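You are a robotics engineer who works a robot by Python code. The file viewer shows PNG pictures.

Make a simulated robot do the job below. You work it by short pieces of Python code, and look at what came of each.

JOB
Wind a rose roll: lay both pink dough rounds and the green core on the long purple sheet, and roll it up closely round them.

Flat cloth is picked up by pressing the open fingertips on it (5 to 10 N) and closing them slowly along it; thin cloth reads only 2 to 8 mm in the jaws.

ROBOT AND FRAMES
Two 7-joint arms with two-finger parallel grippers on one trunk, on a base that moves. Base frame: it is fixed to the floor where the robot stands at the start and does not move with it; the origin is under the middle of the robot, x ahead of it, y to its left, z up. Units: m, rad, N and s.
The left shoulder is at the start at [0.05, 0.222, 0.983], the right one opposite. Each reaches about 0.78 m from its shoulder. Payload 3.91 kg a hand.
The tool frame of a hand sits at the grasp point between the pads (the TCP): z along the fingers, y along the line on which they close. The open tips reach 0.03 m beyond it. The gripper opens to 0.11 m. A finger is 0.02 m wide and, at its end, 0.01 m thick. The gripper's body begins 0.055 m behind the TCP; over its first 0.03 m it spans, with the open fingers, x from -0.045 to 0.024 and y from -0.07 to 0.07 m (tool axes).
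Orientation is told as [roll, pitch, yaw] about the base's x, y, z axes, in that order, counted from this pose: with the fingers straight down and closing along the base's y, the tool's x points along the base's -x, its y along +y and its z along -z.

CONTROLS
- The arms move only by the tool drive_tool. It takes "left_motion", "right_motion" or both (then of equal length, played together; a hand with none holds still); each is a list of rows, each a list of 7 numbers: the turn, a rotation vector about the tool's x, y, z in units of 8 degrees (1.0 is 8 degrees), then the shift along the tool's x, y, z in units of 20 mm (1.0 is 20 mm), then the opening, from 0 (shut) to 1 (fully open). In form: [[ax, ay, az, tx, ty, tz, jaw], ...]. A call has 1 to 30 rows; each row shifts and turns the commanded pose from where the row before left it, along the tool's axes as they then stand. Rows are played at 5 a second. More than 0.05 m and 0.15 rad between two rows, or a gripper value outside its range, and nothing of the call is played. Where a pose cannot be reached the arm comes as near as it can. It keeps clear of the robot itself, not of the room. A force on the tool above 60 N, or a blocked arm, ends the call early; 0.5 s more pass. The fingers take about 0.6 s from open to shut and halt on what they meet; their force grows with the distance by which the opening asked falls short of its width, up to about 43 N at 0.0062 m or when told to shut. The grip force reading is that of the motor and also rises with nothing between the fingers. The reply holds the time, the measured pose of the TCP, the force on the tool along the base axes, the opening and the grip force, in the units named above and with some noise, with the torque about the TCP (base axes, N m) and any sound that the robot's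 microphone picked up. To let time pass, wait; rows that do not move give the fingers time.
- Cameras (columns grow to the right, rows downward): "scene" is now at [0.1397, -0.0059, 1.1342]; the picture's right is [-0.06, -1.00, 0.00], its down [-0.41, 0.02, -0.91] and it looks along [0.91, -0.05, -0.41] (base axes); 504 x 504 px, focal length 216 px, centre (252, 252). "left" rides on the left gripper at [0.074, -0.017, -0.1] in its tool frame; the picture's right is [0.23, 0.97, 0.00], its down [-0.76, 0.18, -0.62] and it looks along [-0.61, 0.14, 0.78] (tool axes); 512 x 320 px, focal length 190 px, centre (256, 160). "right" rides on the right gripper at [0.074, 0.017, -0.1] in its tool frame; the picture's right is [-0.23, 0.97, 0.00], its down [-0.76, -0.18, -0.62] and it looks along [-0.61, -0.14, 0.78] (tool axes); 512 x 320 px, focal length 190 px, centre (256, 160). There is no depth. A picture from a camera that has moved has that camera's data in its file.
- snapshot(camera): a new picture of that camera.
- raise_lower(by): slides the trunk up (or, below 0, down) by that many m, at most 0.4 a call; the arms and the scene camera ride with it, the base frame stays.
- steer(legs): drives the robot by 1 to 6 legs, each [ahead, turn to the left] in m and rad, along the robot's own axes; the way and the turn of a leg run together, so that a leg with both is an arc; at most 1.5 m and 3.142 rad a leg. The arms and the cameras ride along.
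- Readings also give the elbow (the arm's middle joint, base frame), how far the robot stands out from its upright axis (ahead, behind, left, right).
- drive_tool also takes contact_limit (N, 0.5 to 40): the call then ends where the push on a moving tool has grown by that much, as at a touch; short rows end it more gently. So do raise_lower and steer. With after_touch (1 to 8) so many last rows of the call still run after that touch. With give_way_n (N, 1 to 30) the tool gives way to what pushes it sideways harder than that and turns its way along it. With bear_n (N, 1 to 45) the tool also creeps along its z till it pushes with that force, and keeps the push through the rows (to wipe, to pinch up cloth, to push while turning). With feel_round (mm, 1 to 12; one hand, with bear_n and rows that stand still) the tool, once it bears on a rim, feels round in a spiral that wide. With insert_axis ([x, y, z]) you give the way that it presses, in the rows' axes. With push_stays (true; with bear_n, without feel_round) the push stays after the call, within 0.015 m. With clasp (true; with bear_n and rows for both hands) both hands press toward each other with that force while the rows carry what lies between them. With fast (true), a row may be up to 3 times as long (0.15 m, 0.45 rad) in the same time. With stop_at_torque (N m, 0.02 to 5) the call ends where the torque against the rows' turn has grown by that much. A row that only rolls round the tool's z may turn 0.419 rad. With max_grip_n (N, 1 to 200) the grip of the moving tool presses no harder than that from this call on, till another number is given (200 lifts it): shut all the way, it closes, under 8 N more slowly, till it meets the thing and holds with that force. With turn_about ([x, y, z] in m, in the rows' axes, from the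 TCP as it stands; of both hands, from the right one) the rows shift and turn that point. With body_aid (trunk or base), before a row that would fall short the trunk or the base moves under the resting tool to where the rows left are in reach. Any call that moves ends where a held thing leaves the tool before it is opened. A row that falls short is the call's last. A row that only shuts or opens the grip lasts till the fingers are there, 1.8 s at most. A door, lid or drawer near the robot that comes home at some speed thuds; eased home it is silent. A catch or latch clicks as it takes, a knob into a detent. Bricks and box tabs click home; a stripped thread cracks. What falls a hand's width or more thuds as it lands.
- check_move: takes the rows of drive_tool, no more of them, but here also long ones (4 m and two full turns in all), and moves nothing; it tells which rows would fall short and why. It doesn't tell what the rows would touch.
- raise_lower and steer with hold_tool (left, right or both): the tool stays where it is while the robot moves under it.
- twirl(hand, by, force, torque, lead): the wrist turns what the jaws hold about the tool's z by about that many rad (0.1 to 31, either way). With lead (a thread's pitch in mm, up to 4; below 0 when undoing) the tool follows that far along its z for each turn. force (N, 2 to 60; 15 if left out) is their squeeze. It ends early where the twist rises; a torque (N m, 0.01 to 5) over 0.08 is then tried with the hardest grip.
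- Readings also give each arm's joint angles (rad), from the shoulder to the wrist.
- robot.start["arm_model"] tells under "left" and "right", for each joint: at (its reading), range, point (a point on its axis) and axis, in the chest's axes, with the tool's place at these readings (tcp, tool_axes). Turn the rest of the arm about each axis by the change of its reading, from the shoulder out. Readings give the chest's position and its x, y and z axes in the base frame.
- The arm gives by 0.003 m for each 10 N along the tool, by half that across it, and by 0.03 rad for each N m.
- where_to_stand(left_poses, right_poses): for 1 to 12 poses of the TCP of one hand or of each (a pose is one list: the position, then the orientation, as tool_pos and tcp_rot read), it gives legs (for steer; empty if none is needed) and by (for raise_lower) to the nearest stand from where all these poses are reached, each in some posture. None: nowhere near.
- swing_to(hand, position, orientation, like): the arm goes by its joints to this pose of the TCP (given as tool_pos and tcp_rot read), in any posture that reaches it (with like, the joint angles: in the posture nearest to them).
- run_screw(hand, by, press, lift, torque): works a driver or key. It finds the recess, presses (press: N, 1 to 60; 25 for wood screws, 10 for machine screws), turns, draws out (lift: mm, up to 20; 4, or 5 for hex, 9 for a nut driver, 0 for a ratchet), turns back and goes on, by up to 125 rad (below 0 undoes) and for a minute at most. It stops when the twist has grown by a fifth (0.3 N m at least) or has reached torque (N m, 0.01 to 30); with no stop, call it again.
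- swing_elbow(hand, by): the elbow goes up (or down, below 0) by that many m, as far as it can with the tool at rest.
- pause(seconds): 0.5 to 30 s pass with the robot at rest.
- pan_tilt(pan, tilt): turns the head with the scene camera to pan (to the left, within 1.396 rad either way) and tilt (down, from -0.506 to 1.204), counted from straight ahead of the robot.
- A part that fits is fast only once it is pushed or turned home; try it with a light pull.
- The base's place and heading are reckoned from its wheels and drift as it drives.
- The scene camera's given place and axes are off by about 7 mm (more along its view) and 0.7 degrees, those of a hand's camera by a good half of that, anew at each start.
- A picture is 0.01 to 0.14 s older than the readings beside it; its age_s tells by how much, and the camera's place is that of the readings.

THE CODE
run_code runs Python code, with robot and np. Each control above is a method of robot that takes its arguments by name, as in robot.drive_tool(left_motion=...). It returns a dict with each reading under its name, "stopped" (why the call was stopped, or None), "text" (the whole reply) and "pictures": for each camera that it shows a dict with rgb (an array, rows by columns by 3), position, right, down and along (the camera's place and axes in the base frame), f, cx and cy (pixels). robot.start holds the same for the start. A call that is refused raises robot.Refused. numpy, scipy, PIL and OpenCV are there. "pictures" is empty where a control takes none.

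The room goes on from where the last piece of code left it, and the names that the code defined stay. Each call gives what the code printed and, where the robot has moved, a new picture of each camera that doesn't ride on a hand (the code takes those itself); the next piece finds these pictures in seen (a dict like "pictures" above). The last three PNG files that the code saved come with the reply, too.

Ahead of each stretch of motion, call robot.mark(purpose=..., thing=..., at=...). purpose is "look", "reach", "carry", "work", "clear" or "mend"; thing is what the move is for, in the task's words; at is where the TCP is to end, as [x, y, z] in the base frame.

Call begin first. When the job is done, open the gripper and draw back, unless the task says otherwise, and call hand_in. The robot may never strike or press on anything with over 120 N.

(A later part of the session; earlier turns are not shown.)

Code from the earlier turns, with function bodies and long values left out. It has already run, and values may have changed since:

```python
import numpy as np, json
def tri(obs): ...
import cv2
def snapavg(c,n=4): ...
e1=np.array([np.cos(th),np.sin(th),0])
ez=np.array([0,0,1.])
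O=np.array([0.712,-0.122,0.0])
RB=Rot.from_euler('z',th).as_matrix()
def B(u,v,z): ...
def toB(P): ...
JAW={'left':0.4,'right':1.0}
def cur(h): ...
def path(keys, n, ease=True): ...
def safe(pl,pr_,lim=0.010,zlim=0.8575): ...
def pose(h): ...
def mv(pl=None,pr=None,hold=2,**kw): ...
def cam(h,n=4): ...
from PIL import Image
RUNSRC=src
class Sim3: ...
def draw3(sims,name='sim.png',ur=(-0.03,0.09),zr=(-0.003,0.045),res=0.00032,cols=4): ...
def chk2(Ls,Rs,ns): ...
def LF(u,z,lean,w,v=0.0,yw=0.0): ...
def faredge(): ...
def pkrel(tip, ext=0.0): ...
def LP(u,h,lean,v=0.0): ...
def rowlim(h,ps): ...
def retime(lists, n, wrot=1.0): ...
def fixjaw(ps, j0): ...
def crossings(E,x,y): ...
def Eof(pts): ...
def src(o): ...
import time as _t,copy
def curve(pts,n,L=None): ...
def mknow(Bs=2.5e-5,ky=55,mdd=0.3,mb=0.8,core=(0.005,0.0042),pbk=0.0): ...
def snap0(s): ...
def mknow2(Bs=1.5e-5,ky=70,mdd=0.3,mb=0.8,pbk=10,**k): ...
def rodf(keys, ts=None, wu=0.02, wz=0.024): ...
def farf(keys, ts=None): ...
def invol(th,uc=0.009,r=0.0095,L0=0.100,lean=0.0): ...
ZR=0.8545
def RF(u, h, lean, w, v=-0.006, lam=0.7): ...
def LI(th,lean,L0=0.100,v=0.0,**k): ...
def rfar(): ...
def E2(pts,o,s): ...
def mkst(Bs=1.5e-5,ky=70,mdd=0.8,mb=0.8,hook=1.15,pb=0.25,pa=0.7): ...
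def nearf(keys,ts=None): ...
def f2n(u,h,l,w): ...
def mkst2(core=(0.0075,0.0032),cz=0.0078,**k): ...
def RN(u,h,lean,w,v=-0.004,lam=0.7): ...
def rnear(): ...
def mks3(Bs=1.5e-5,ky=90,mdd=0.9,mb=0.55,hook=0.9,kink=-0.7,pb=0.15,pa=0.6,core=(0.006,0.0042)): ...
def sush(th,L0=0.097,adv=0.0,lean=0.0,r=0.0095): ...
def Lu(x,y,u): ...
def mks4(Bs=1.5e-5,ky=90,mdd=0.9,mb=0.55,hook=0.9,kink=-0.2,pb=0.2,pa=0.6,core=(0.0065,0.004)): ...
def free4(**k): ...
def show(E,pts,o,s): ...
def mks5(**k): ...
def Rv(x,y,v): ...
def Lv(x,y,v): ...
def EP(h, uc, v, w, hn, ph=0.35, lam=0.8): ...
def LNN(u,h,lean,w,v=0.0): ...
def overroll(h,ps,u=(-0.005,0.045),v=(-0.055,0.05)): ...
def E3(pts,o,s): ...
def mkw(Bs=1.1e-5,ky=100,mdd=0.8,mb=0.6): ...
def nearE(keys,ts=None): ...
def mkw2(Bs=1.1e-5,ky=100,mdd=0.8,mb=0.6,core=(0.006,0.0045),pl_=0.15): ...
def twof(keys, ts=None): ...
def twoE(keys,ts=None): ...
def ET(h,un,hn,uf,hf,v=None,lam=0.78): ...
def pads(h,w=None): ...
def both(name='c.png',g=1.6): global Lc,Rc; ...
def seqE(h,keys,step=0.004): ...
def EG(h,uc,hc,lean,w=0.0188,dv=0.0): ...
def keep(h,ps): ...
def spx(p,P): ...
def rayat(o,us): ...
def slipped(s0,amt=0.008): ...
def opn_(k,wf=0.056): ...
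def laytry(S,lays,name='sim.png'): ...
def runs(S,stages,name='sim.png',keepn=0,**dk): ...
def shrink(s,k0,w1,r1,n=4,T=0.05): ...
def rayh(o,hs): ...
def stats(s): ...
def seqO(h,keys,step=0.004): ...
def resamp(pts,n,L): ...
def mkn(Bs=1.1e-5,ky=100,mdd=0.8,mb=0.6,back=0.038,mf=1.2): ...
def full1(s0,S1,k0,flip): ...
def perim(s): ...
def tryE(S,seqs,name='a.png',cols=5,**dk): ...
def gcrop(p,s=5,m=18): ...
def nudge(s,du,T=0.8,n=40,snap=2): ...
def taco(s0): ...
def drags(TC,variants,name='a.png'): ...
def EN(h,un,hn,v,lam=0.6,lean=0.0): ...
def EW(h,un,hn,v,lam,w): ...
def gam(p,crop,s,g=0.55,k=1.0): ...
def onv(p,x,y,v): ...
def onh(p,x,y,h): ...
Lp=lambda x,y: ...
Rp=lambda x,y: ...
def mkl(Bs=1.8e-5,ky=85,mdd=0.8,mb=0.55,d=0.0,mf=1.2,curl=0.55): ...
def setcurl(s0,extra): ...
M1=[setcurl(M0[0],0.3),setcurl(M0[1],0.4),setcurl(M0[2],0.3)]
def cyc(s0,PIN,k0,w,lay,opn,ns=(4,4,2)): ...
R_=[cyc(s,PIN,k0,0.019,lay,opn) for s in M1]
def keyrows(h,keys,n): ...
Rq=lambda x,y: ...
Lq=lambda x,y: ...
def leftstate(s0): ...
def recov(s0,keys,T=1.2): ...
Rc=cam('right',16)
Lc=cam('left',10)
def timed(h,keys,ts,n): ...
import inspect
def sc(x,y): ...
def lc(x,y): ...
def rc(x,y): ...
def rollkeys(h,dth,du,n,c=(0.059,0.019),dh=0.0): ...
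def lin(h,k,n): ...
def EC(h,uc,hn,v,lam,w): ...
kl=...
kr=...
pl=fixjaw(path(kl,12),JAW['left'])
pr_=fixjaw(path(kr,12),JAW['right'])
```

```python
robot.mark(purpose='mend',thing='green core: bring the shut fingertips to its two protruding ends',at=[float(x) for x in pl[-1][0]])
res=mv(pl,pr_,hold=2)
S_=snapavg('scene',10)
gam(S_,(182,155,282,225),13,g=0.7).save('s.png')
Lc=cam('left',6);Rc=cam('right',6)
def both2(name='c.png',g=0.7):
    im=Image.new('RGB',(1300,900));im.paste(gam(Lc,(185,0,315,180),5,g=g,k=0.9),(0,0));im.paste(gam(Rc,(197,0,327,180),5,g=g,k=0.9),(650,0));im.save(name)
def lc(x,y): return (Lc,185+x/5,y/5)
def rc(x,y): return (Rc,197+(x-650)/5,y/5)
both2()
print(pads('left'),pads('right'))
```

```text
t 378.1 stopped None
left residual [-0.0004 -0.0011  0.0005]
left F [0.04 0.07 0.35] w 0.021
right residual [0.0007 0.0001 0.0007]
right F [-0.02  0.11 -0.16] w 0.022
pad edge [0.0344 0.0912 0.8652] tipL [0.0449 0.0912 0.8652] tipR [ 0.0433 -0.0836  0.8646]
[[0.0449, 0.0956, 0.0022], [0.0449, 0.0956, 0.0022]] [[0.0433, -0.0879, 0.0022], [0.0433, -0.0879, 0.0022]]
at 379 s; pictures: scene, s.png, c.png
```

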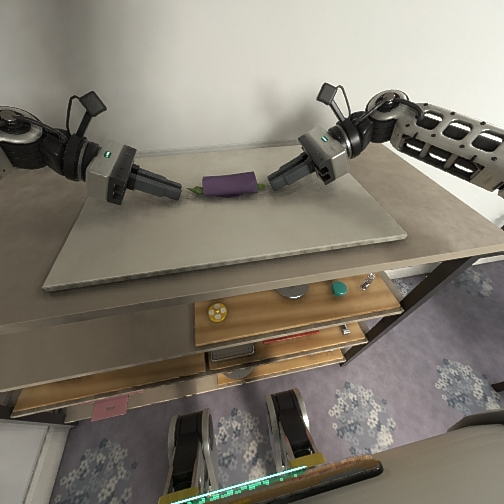

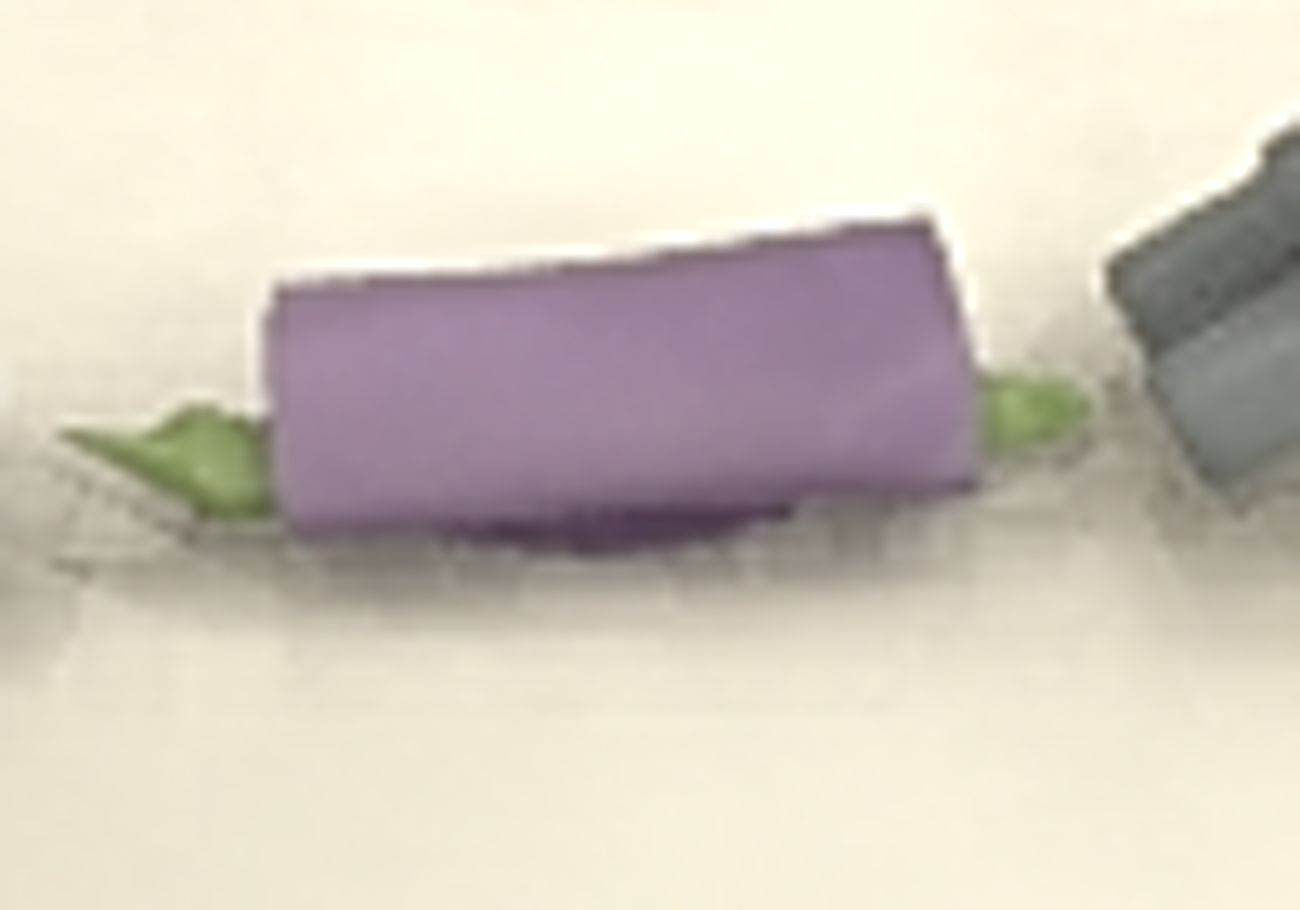

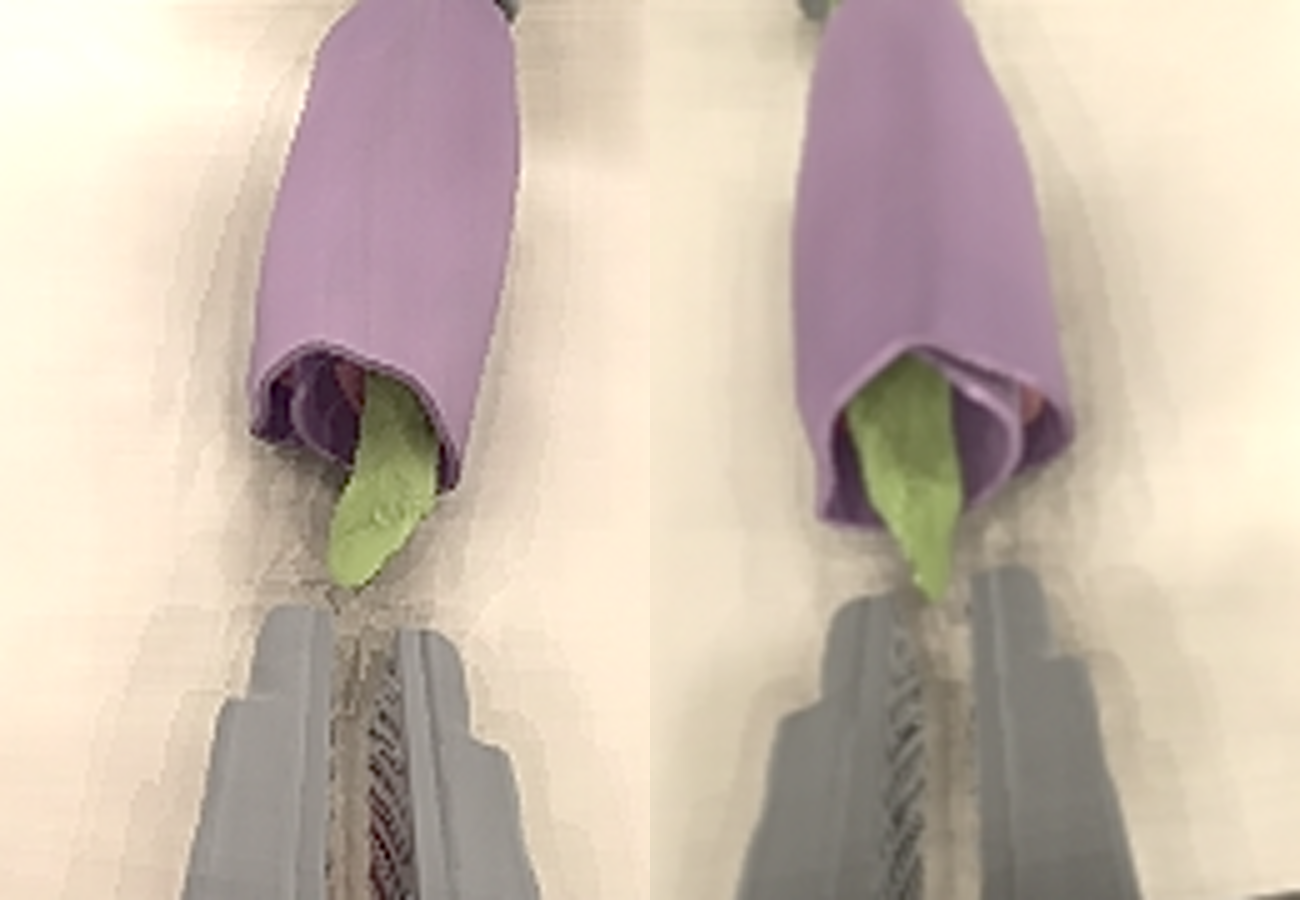

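```python
Lc=cam('left',12);Rc=cam('right',12);S_=snapavg('scene',10)
gam(Lc,(225,55,290,135),12,g=0.55,k=0.9).save('l.png');gam(Rc,(222,55,292,135),12,g=0.55,k=0.9).save('r.png')
gam(S_,(172,155,282,215),12,g=0.7).save('s.png')
print(S_['position'])
```

```text
[ 0.3829 -0.1432  1.0992]
at 379 s; pictures: l.png, r.png, s.png
```

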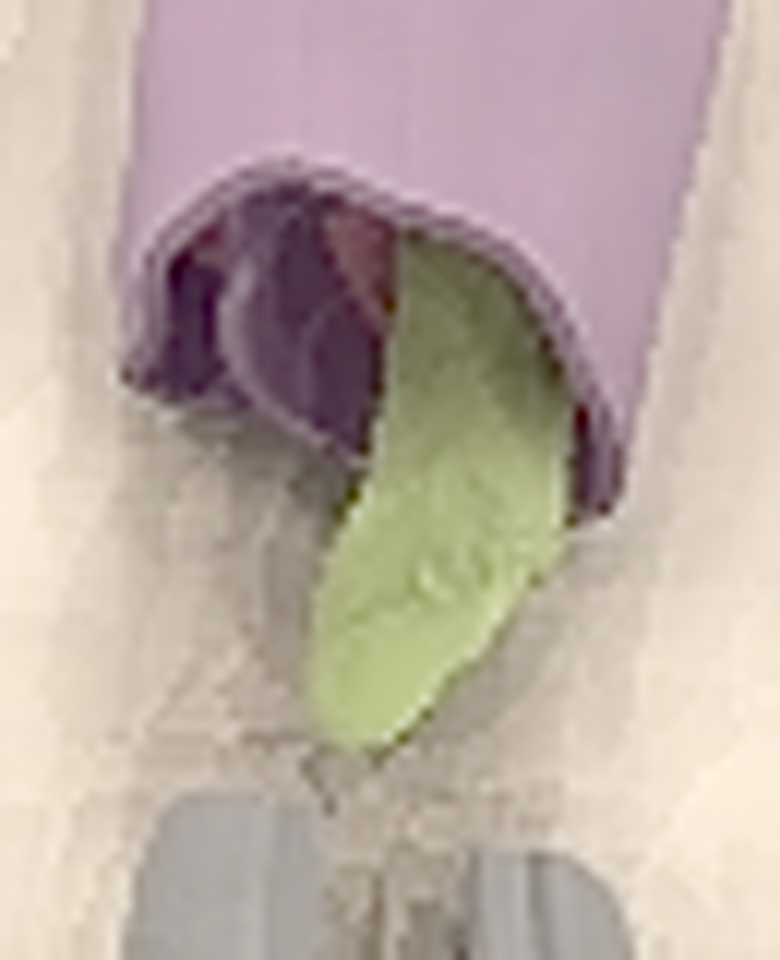

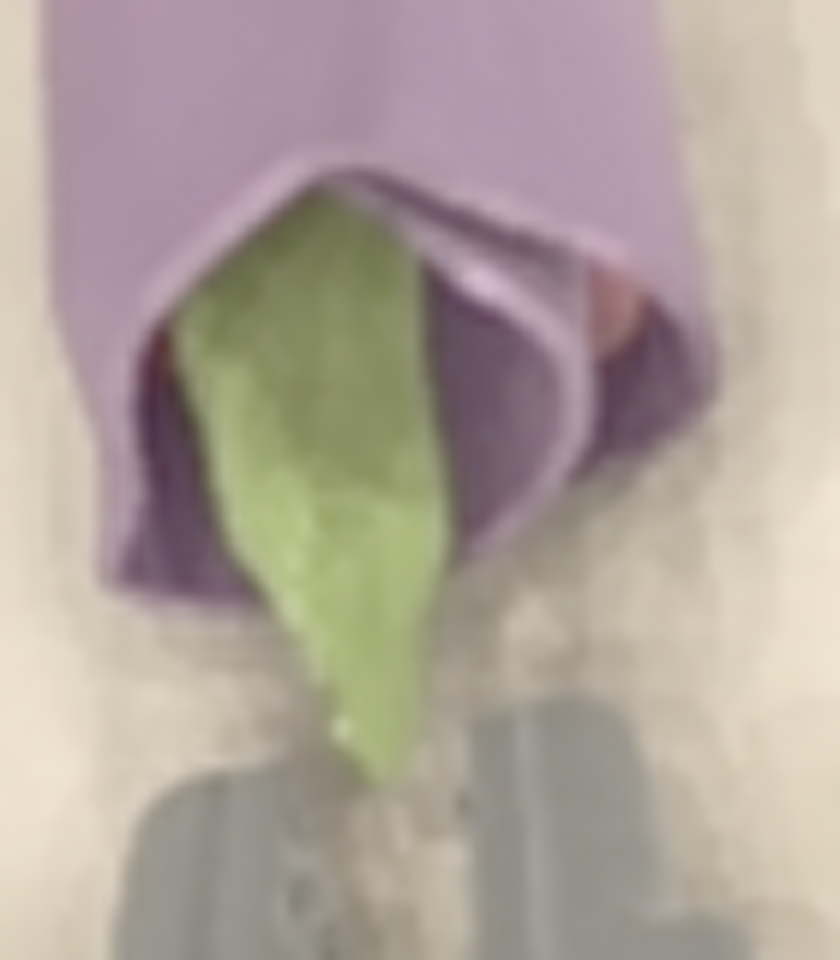

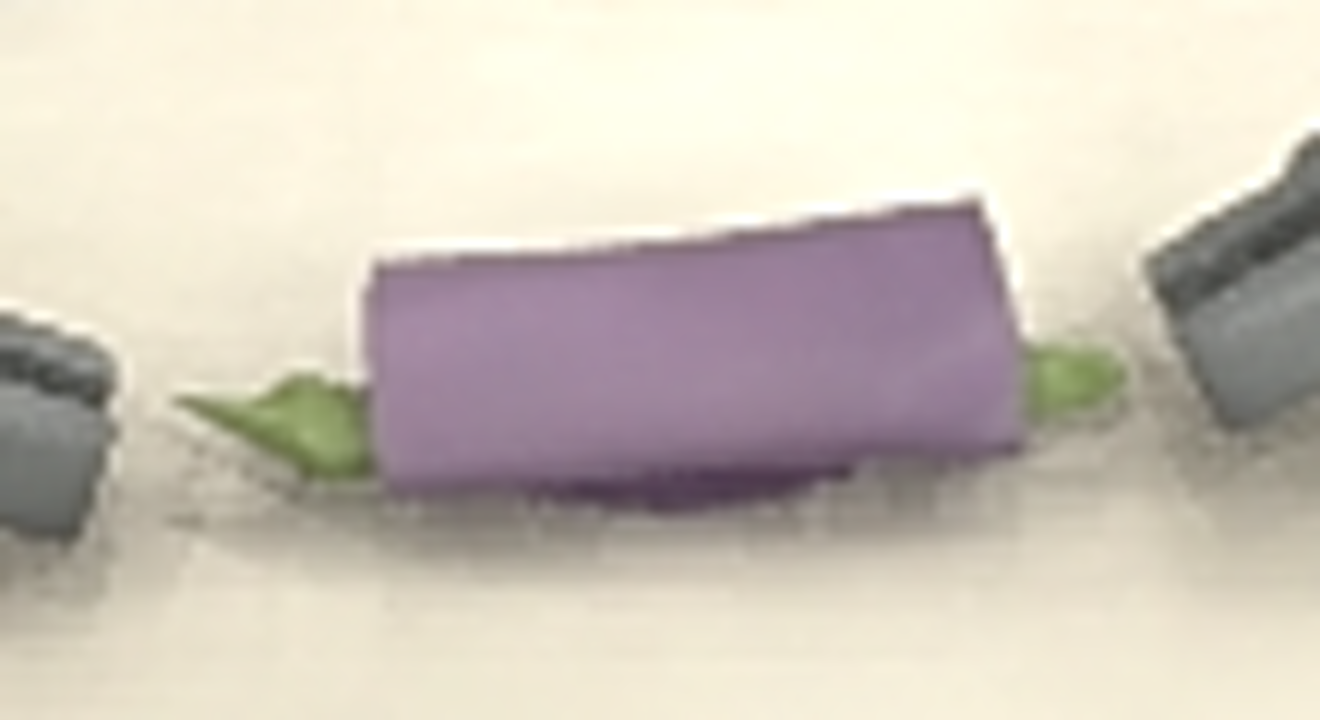

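```python
def L12(x,y): return (Lc,225+x/12,55+y/12)
def R12(x,y): return (Rc,222+x/12,55+y/12)
outL=[(250,418,0.043),(170,400,0.043),(128,378,0.043),(145,290,0.0438),(185,228,0.0445),(240,185,0.045),(290,165,0.0455),(380,205,0.046),(470,240,0.047),(545,320,0.048),(600,410,0.0485),(618,480,0.048),(595,520,0.0475)]
inL=[(360,462,0.046),(290,425,0.046),(235,360,0.046),(228,300,0.046),(260,245,0.045),(300,205,0.044)]
outR=[(570,485,-0.047),(660,450,-0.047),(715,395,-0.0475),(670,300,-0.048),(600,245,-0.048),(480,205,-0.048),(370,160,-0.048),(310,165,-0.048),(220,245,-0.05),(145,325,-0.052),(125,420,-0.053),(125,510,-0.053),(105,585,-0.052),(180,608,-0.052),(260,612,-0.052)]
inR=[(460,560,-0.052),(540,490,-0.052),(580,400,-0.052),(550,335,-0.052),(470,280,-0.051),(390,220,-0.049),(330,185,-0.047)]
import matplotlib
```

```text
Traceback (most recent call last):
  File "code353", line 7, in <module>
    import matplotlib
ModuleNotFoundError: No module named 'matplotlib'
at 379 s; pictures: none, as the robot has not moved
```

```python
im=np.full((500,1400,3),255,np.uint8)
def px(u,h,o): return (int(o+(u-0.015)*10000),int(450-h*10000))
for o,(f,A,Bq) in ((0,(L12,outL,inL)),(700,(R12,outR,inR))):
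    for u in np.arange(0.02,0.081,0.01): cv2.line(im,px(u,0,o),px(u,0.04,o),(220,220,220),1);cv2.putText(im,'%.2f'%u,px(u,-0.003,o),0,0.5,(0,0,0),1)
    for h_ in np.arange(0,0.041,0.01): cv2.line(im,px(0.02,h_,o),px(0.08,h_,o),(220,220,220),1)
    for P,col in((A,(140,40,140)),(Bq,(40,40,220))):
        Q=np.array([onv(*f(x,y),v) for x,y,v in P]);print(Q.tolist(),np.linalg.norm(np.diff(Q,axis=0),axis=1).sum().round(4))
        cv2.polylines(im,[np.array([px(u,h_,o) for u,h_ in Q])],False,col,3)
Image.fromarray(im).save('m.png')
```

```text
[[0.0596, 0.005], [0.0658, 0.0049], [0.0693, 0.0061], [0.0689, 0.0159], [0.0667, 0.023], [0.0635, 0.0282], [0.0605, 0.0313], [0.0541, 0.0304], [0.0478, 0.0304], [0.0413, 0.0262], [0.0354, 0.02], [0.032, 0.0132], [0.0322, 0.008]] 0.0794
[[0.0507, 0.0065], [0.0566, 0.0085], [0.0616, 0.0136], [0.0629, 0.0191], [0.0614, 0.0236], [0.0593, 0.0269]] 0.0277
[[0.0589, 0.0007], [0.0658, 0.0022], [0.0701, 0.0069], [0.0678, 0.0172], [0.0638, 0.0233], [0.0569, 0.0288], [0.051, 0.0342], [0.0474, 0.0349], [0.0409, 0.0326], [0.0351, 0.0299], [0.0316, 0.0236], [0.029, 0.0156], [0.0249, 0.0076], [0.0293, 0.0033], [0.0348, 0.0008]] 0.1019
[[0.0501, 0.0014], [0.0569, 0.0068], [0.0608, 0.0145], [0.0596, 0.0209], [0.0554, 0.0261], [0.0513, 0.0303], [0.0481, 0.0322]] 0.0401
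at 379 s; pictures: m.png
```

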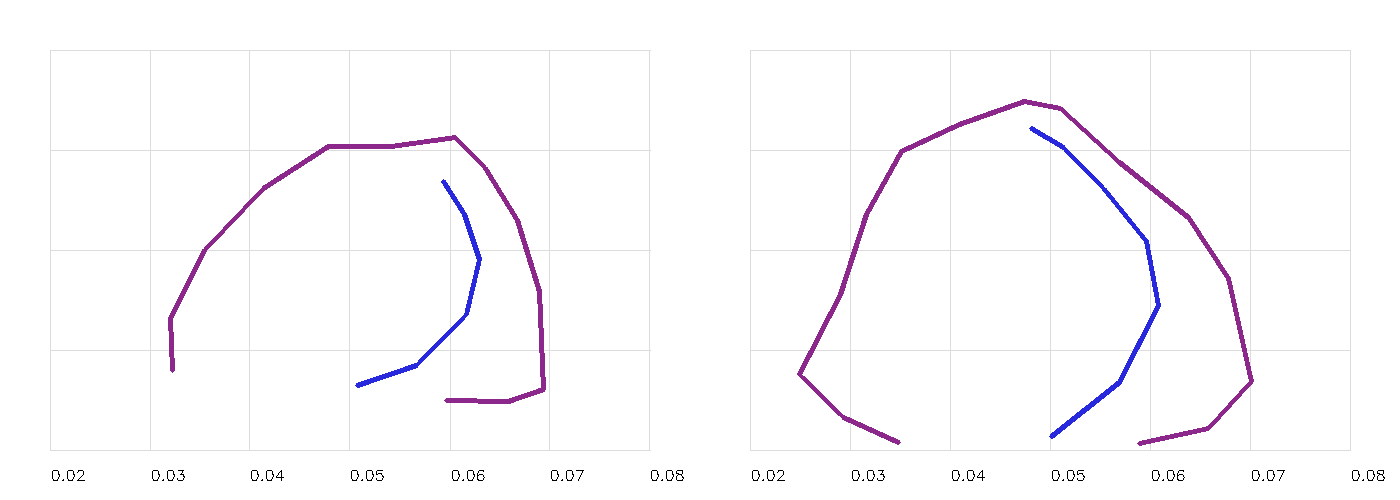

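```python
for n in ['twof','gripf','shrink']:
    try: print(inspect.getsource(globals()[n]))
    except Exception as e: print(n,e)
for k,v in list(globals().items()):
    try:
        if type(v).__name__=='Sim3': print(k,v.par,stats(v),perim(v))
        elif isinstance(v,(list,tuple)) and len(v) and type(v[0]).__name__=='Sim3':
            for i,q in enumerate(v): print(k,i,q.par,stats(q),perim(q))
    except Exception as e: print(k,'err',e)
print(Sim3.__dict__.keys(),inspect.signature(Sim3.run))
```

```text
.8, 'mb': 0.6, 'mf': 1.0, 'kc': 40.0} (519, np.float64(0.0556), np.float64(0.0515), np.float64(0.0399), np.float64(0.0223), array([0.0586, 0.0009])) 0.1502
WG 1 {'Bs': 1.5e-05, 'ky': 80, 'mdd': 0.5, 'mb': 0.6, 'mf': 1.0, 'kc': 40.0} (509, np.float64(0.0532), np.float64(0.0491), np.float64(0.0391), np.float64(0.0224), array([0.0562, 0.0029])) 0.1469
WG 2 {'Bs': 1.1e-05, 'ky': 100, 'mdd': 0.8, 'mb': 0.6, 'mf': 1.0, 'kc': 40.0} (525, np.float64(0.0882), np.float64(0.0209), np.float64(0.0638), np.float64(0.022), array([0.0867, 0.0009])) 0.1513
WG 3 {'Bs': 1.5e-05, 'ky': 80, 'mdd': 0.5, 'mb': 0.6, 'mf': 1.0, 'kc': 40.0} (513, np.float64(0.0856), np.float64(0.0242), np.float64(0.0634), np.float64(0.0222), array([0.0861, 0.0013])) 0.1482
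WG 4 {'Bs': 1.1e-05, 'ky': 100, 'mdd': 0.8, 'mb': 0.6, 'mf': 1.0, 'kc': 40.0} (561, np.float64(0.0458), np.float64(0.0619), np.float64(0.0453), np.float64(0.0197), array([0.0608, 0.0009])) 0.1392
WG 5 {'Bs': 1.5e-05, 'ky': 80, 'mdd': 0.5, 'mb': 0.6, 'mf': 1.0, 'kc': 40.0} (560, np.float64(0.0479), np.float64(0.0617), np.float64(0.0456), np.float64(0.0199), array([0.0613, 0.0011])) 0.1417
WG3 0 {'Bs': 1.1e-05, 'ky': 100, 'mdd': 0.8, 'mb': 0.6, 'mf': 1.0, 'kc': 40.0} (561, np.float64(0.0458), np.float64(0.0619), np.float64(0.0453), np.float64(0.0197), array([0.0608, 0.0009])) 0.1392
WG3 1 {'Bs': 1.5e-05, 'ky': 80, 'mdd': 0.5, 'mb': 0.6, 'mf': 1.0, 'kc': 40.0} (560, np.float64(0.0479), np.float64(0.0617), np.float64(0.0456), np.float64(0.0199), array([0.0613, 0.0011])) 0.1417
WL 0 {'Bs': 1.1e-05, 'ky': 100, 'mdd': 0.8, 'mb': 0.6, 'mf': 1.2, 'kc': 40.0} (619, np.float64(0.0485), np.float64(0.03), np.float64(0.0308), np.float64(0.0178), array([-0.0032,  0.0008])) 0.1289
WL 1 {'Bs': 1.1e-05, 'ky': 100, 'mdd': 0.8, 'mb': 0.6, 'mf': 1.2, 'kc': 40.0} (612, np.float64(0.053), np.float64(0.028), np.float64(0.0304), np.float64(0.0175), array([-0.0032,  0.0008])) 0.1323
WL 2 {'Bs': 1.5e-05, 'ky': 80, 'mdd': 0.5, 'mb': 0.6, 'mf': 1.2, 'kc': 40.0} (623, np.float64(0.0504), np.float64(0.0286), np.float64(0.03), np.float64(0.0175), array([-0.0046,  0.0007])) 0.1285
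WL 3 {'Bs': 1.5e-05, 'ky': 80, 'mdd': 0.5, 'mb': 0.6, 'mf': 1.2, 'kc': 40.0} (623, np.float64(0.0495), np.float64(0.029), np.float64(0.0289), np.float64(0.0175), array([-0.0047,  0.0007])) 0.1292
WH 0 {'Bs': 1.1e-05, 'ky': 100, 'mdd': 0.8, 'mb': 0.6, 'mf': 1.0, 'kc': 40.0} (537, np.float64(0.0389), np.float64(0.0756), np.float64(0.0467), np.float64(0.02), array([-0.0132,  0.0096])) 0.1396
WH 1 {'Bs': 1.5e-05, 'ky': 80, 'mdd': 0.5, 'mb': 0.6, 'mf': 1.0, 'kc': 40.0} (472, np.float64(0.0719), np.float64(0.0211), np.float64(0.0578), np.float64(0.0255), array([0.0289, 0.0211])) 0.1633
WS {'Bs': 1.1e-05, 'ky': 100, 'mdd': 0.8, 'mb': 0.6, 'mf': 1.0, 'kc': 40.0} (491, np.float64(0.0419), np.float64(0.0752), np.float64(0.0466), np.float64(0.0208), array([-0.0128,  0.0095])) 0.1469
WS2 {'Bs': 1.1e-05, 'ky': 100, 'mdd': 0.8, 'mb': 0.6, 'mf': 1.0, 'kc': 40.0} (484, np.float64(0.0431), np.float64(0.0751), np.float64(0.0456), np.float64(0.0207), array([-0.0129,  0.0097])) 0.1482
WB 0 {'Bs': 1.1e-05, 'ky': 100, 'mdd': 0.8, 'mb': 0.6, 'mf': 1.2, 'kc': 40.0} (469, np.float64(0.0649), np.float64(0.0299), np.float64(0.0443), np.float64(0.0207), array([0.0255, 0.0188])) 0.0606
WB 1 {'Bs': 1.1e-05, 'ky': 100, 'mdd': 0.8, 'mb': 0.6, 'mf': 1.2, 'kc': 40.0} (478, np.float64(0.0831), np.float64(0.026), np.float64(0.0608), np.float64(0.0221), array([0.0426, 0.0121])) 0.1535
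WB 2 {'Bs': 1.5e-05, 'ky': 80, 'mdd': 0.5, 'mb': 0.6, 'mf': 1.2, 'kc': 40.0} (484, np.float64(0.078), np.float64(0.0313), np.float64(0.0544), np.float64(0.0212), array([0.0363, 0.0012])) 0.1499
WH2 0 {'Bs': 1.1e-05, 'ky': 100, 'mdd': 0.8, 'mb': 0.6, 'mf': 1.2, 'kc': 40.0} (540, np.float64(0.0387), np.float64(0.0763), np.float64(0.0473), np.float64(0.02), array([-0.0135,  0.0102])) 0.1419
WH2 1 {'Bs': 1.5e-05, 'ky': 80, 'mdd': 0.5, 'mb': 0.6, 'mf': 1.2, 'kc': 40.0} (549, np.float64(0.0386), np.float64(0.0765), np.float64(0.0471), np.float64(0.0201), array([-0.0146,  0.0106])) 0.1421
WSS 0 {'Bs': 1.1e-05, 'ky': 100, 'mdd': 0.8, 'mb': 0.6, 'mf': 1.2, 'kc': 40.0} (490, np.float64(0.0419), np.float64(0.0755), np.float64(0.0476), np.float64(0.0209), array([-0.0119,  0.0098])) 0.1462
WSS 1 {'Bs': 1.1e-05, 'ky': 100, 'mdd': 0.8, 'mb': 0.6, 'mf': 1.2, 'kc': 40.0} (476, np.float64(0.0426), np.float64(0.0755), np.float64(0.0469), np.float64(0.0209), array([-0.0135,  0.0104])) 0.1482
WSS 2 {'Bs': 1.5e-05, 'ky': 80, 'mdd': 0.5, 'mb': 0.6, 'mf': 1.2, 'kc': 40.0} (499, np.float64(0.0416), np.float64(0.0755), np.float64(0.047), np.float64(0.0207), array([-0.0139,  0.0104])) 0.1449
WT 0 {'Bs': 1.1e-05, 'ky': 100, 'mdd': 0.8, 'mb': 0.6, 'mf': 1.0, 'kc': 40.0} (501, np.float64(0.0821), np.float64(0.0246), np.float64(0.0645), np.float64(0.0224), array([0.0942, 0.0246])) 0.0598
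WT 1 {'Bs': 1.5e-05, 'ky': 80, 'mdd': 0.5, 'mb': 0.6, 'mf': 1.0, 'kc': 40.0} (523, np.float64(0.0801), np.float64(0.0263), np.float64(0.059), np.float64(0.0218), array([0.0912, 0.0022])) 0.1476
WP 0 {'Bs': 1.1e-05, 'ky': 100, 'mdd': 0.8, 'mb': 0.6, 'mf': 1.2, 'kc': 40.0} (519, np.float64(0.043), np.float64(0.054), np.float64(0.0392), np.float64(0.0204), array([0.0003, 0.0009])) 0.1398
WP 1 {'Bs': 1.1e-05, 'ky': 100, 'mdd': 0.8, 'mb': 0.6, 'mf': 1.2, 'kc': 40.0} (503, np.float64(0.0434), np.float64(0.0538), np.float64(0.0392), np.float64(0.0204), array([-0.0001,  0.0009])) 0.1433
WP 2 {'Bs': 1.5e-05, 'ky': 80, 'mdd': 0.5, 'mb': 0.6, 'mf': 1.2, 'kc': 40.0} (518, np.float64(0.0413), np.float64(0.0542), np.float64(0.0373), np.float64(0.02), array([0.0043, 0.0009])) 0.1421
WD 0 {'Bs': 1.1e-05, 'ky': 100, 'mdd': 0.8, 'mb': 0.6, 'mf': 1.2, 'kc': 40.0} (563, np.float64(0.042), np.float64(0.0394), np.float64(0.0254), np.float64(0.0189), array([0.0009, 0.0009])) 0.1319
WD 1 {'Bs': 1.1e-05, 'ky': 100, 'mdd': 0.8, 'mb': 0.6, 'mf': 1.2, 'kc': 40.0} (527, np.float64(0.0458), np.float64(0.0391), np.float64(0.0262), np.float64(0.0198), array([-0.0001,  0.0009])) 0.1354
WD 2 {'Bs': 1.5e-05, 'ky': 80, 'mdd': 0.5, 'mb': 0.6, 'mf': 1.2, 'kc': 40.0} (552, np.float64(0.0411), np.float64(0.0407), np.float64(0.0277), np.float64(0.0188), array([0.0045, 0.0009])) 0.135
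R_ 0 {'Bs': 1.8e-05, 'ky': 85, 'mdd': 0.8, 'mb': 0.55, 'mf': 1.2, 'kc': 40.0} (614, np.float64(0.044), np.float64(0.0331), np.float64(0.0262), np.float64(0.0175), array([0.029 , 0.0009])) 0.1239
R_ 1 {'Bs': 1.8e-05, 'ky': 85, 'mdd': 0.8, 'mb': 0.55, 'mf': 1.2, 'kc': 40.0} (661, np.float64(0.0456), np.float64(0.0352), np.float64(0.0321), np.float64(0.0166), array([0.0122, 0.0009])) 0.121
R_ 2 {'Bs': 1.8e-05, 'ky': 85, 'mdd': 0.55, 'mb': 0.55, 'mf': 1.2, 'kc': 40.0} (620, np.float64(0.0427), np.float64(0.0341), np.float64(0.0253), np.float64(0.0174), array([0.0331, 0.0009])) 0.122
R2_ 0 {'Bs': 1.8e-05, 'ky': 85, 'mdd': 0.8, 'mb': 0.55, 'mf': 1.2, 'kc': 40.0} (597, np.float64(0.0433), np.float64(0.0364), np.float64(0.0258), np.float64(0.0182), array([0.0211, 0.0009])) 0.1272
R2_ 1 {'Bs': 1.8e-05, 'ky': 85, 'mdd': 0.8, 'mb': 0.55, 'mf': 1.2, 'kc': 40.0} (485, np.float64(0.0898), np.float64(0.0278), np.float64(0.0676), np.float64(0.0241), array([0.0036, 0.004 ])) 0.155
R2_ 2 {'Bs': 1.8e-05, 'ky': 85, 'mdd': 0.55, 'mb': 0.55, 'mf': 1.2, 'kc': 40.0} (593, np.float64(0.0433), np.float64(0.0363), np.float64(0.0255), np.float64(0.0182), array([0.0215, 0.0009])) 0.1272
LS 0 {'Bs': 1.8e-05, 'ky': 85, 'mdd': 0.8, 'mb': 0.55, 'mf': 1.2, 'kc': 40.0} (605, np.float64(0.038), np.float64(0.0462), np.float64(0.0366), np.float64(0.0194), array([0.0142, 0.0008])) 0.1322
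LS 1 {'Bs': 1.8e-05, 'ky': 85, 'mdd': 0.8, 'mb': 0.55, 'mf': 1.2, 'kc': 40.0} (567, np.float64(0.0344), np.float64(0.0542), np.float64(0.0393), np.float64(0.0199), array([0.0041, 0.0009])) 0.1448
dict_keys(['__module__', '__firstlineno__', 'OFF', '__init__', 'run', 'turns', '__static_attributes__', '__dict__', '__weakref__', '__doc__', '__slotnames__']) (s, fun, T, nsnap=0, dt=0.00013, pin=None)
at 379 s; pictures: none, as the robot has not moved
```

```python
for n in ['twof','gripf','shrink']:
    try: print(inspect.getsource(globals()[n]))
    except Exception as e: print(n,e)
import dis
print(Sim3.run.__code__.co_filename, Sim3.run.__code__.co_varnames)
ks=[k for k,v in globals().items() if isinstance(v,str) and 'def run' in v];print(ks)
for i,q in enumerate(M1): print(i,q.par,stats(q),perim(q),q.cores,q.cz)
draw3([R_[0],R_[2]],ur=(-0.01,0.11))
```

```text
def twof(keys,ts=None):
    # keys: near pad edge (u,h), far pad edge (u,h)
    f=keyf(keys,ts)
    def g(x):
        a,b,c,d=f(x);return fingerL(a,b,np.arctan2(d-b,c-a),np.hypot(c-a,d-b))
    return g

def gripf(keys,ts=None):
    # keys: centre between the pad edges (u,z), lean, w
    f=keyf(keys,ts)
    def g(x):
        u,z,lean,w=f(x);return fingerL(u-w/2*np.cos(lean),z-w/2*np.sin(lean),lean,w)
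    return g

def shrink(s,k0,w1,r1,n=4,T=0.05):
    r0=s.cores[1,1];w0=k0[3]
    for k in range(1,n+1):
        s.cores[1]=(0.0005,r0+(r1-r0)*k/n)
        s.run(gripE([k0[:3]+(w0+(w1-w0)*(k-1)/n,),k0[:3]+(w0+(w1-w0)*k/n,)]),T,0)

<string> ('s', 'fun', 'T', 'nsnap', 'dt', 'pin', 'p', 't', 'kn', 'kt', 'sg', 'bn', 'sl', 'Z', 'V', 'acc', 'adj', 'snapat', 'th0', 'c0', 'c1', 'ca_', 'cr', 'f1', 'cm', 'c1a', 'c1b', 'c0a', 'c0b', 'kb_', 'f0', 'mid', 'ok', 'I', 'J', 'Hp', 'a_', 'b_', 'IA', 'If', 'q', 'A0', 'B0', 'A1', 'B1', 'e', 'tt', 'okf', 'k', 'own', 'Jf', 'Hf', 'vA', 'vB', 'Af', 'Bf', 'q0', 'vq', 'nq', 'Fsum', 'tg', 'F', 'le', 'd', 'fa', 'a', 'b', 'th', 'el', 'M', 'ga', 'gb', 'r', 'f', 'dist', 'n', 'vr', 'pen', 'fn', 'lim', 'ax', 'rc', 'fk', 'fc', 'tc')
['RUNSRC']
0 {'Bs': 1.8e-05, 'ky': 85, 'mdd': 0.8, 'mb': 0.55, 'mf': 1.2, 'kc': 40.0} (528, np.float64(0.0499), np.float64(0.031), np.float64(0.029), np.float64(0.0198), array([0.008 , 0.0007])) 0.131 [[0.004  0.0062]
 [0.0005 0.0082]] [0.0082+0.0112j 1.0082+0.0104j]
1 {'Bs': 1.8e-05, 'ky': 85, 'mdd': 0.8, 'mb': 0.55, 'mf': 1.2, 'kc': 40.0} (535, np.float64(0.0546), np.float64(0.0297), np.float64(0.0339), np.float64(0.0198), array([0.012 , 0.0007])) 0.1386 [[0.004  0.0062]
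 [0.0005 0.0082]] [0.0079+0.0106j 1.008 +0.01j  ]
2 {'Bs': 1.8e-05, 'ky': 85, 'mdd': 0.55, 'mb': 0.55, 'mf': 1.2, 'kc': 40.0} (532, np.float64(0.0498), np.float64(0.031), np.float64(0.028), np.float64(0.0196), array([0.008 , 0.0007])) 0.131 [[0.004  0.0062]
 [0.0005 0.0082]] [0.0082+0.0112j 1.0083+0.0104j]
at 379 s; pictures: sim.png
```

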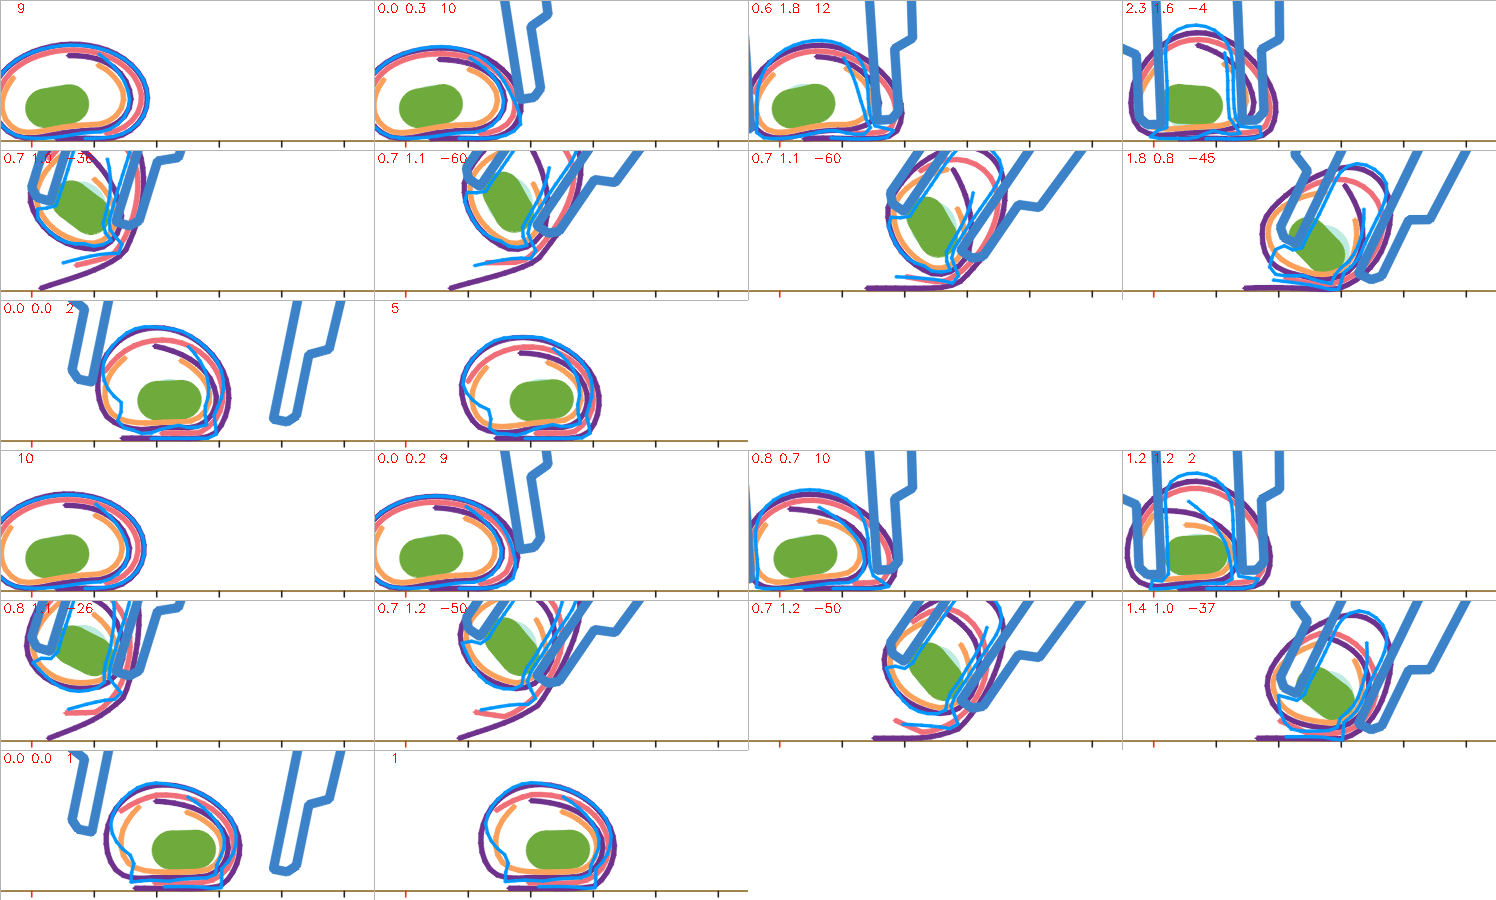

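```python
print(RUNSRC)
print(R_[0].t)
import os as _os;print(_os.cpu_count())
t0=_t.time();q=copy.deepcopy(R_[0]);q.run(lambda x:[],0.3,0);print(_t.time()-t0)
```

```text
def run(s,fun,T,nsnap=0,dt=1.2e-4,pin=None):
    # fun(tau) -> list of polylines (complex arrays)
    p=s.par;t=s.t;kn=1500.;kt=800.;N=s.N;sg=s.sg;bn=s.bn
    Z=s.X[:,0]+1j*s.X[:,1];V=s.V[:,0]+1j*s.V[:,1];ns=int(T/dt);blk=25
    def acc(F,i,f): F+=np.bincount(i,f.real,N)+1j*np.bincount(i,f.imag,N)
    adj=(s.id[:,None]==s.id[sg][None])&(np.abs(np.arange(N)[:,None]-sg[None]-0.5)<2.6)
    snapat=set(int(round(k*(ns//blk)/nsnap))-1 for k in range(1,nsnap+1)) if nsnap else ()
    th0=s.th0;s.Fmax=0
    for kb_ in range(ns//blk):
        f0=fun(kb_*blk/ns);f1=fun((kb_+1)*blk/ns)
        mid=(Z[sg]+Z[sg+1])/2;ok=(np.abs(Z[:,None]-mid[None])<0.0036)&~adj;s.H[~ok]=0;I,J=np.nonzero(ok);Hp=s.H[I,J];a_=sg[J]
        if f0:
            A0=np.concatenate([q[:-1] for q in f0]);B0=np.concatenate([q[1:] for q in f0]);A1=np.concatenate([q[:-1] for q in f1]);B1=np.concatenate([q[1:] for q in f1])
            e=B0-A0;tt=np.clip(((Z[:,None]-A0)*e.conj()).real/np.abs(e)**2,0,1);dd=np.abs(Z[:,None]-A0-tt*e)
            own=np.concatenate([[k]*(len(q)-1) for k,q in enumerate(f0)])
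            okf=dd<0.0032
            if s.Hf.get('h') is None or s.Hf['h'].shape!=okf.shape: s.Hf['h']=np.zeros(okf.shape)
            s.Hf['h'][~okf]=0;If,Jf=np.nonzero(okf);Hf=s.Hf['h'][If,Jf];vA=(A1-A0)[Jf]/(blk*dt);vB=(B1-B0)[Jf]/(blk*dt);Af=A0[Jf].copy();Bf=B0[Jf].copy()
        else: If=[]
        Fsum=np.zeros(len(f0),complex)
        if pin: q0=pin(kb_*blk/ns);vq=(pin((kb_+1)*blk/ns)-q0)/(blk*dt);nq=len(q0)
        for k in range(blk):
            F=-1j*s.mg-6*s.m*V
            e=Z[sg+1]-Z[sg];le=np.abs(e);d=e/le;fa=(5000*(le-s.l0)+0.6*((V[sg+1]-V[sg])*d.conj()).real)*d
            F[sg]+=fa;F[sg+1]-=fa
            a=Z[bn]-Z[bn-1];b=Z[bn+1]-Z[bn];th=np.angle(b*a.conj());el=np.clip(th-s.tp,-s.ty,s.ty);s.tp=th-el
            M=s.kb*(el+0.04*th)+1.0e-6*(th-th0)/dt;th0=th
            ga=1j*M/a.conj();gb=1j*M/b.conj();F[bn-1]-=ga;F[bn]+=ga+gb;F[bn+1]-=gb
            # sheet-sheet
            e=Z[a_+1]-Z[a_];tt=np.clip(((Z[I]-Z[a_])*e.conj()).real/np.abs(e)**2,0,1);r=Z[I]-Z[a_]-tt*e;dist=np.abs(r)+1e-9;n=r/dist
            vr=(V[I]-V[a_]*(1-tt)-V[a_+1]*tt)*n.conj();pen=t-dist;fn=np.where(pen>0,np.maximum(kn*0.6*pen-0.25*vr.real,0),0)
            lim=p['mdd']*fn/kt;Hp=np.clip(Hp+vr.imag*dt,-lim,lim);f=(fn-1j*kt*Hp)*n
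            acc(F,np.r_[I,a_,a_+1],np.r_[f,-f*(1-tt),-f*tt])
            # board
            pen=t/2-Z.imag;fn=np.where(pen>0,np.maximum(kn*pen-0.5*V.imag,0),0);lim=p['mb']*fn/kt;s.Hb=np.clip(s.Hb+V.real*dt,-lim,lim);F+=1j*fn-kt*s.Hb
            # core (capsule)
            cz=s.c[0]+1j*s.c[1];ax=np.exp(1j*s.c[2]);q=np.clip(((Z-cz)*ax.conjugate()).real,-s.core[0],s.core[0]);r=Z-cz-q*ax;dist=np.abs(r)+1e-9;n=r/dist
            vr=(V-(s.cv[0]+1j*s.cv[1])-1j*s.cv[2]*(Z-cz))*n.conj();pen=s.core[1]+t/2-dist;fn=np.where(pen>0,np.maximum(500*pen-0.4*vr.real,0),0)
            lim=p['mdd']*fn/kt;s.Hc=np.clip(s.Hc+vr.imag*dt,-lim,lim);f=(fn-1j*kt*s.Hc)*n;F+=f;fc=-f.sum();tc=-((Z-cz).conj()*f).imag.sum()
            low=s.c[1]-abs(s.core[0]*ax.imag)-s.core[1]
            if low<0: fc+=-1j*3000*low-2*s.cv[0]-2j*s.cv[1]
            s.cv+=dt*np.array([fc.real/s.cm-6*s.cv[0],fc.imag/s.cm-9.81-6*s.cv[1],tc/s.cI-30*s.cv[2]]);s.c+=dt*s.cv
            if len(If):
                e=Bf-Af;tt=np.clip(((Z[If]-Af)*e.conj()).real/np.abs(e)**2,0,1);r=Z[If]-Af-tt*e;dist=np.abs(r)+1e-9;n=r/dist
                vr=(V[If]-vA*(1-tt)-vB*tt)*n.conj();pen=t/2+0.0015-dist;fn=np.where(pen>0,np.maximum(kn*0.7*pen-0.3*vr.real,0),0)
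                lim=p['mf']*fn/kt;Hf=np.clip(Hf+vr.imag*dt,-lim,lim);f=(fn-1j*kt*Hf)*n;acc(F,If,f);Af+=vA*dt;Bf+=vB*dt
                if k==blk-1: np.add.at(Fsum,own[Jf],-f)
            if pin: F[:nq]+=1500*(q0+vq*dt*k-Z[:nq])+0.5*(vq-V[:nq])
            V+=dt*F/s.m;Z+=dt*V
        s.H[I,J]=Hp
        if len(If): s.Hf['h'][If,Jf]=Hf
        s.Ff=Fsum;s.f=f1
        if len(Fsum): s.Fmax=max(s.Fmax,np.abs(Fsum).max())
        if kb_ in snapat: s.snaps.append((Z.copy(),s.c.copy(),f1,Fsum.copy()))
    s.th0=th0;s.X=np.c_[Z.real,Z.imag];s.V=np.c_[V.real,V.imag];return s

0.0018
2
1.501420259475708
at 379 s; pictures: none, as the robot has not moved
```

```python
def s12(x,y): return (S_,172+x/12,155+y/12)
for nm,obs in dict(tipL=[s12(172,400),L12(350,752)],tipR=[s12(1128,378),R12(385,785)],bumpL=[s12(315,415),L12(440,570)],bumpR=[s12(1065,375),R12(330,510)]).items():
    x,e=tri(obs);print(nm,(toB(x)-[0,0,ZR]).round(4),e)
print(rayh(s12(330,480),[0,0.002,0.004,0.006]),rayh(s12(300,372),[0.01,0.014,0.018]))
print(rayh(s12(1060,420),[0,0.002,0.004,0.006]),rayh(s12(1070,342),[0.01,0.014,0.018]))
```

```text
tipL [0.0492 0.0799 0.0165] [0.0002, 0.0002]
tipR [ 0.0429 -0.0735  0.0063] [0.0004, 0.0004]
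bumpL [0.0447 0.059  0.0131] [0.0009, 0.0009]
bumpR [ 0.0409 -0.0592  0.0126] [0.0041, 0.0041]
[[0.0474, 0.0584, 0.0], [0.0443, 0.0581, 0.002], [0.0413, 0.0579, 0.004], [0.0382, 0.0576, 0.006]] [[0.064, 0.061, 0.01], [0.0573, 0.0604, 0.014], [0.0506, 0.0598, 0.018]]
[[0.042, -0.0622, 0.0], [0.039, -0.0615, 0.002], [0.0359, -0.0608, 0.004], [0.0329, -0.06, 0.006]] [[0.0491, -0.0652, 0.01], [0.0427, -0.0636, 0.014], [0.0362, -0.0621, 0.018]]
at 379 s; pictures: none, as the robot has not moved
```

```python
kl=[cur('left'),EC('left',0.0475,0.0065,0.0915,1.06,0.0),EC('left',0.047,0.006,0.078,1.06,0.0),EC('left',0.045,0.004,0.0625,1.06,0.0)]
kr=[cur('right'),EC('right',0.043,0.002,-0.085,1.06,0.0),EC('right',0.043,0.002,-0.076,1.06,0.0),EC('right',0.043,0.0025,-0.064,1.06,0.0)]
JAW['left']=0.0;JAW['right']=0.0
pl=timed('left',kl,[0,0.25,0.6,1],11);pr_=timed('right',kr,[0,0.25,0.6,1],11)
for a,b in zip(pl,pr_):
    print((toB(a[0]+a[1]@np.array([-0.009,0,0.03]))-[0,0,ZR]).round(4),round(a[2]*.11,4),(toB(b[0]+b[1]@np.array([-0.009,0,0.03]))-[0,0,ZR]).round(4),round(b[2]*.11,4))
safe(pl,pr_,0.010,0.8550)
robot.mark(purpose='mend',thing='green core: press its two ends back into the roll',at=[float(x) for x in pl[-1][0]])
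res=mv(pl,pr_,hold=2,max_grip_n=12,contact_limit=10)
S_=snapavg('scene',10);Lc=cam('left',6);Rc=cam('right',6)
gam(S_,(182,155,282,225),13,g=0.7).save('s.png');both2()
print(pads('left'),pads('right'))
```

```text
Traceback (most recent call last):
  File "code349", line 1, in EC
    def EC(h,uc,hn,v,lam,w): return EW(h,uc-w/2,hn,v,lam,w)
                                    ~~^^^^^^^^^^^^^^^^^^^^^
  File "code317", line 2, in EW
    p,Rm,j=SP(h,un+w/2,v,w,lam=lam,zt=ZR+DZ[h]+hn,ph0=0.0);return (p,Rm,j)
           ~~^^^^^^^^^^^^^^^^^^^^^^^^^^^^^^^^^^^^^^^^^^^^^
  File "code173", line 7, in SP
    p=c+Q@(p-c)+[du,0,dz];return (B(*p),RB@Q@R1,w/0.11)
                                  ~^^^^
  File "code14", line 4, in B
    def B(u,v,z): return O+u*e1+v*e2+z*ez
                                  ^^
NameError: name 'e2' is not defined
at 379 s; pictures: none, as the robot has not moved
```

```python
e2=RB[:,1].copy()
print(RB,e1,e2,ez,O)
print(toB(B(0.01,0.02,0.9)))
c_=EC('left',0.045,0.002,0.096,1.06,0.0);print(c_[0],pose('left')[0])
```

```text
[[ 0.9898 -0.1425  0.    ]
 [ 0.1425  0.9898  0.    ]
 [ 0.      0.      1.    ]] [0.9898 0.1425 0.    ] [-0.1425  0.9898  0.    ] [0. 0. 1.] [ 0.712 -0.122  0.   ]
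[0.01 0.02 0.9 ]
[0.7398 0.001  0.8797] [0.7397 0.0006 0.8799]
at 379 s; pictures: none, as the robot has not moved
```

```python
kl=[cur('left'),EC('left',0.0475,0.0065,0.0915,1.06,0.0),EC('left',0.047,0.006,0.078,1.06,0.0),EC('left',0.045,0.004,0.0625,1.06,0.0)]
kr=[cur('right'),EC('right',0.043,0.002,-0.085,1.06,0.0),EC('right',0.043,0.002,-0.076,1.06,0.0),EC('right',0.043,0.0025,-0.064,1.06,0.0)]
JAW['left']=0.0;JAW['right']=0.0
pl=timed('left',kl,[0,0.25,0.6,1],11);pr_=timed('right',kr,[0,0.25,0.6,1],11)
for a,b in zip(pl,pr_):
    print((toB(a[0]+a[1]@np.array([-0.009,0,0.03]))-[0,0,ZR]).round(4),round(a[2]*.11,4),(toB(b[0]+b[1]@np.array([-0.009,0,0.03]))-[0,0,ZR]).round(4),round(b[2]*.11,4))
safe(pl,pr_,0.010,0.8550)
robot.mark(purpose='mend',thing='green core: press its two ends back into the roll',at=[float(x) for x in pl[-1][0]])
res=mv(pl,pr_,hold=2,max_grip_n=12,contact_limit=10)
S_=snapavg('scene',10);Lc=cam('left',6);Rc=cam('right',6)
gam(S_,(182,155,282,225),13,g=0.7).save('s.png');both2()
print(pads('left'),pads('right'))
```

```text
[0.0457 0.0951 0.0043] 0.0 [ 0.0432 -0.0875  0.0022] 0.0
[0.0467 0.0938 0.006 ] 0.0 [ 0.0431 -0.0867  0.0021] 0.0
[0.0474 0.092  0.0071] 0.0 [ 0.043  -0.0854  0.002 ] 0.0
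[0.0477 0.0891 0.0072] 0.0 [ 0.043  -0.0834  0.002 ] 0.0
[0.0476 0.0847 0.007 ] 0.0 [ 0.043  -0.0805  0.002 ] 0.0
[0.0472 0.0797 0.0068] 0.0 [ 0.043  -0.0772  0.002 ] 0.0
[0.0467 0.0754 0.0065] 0.0 [ 0.043  -0.0741  0.002 ] 0.0
[0.0462 0.0713 0.0061] 0.0 [ 0.043  -0.0711  0.0021] 0.0
[0.0457 0.0677 0.0056] 0.0 [ 0.043  -0.0682  0.0023] 0.0
[0.0453 0.0647 0.0051] 0.0 [ 0.043  -0.0658  0.0024] 0.0
[0.045  0.0625 0.0047] 0.0 [ 0.043  -0.064   0.0025] 0.0
clearance 0.108 lowest 0.8556 every row is in reach
t 381.7 stopped None
left residual [ 0.0003  0.0007 -0.0006]
left F [-0.1   0.59 -0.33] w 0.0005
right residual [-0.0005  0.0009 -0.0008]
right F [-0.43 -0.34  0.22] w 0.0
pad edge [0.0449 0.0583 0.8669] tipL [0.0451 0.0583 0.8669] tipR [ 0.0429 -0.0593  0.8646]
[[0.0451, 0.0627, 0.0038], [0.0451, 0.0627, 0.0038]] [[0.0429, -0.0637, 0.0023], [0.0429, -0.0637, 0.0023]]
at 382 s; pictures: scene, s.png, c.png
```

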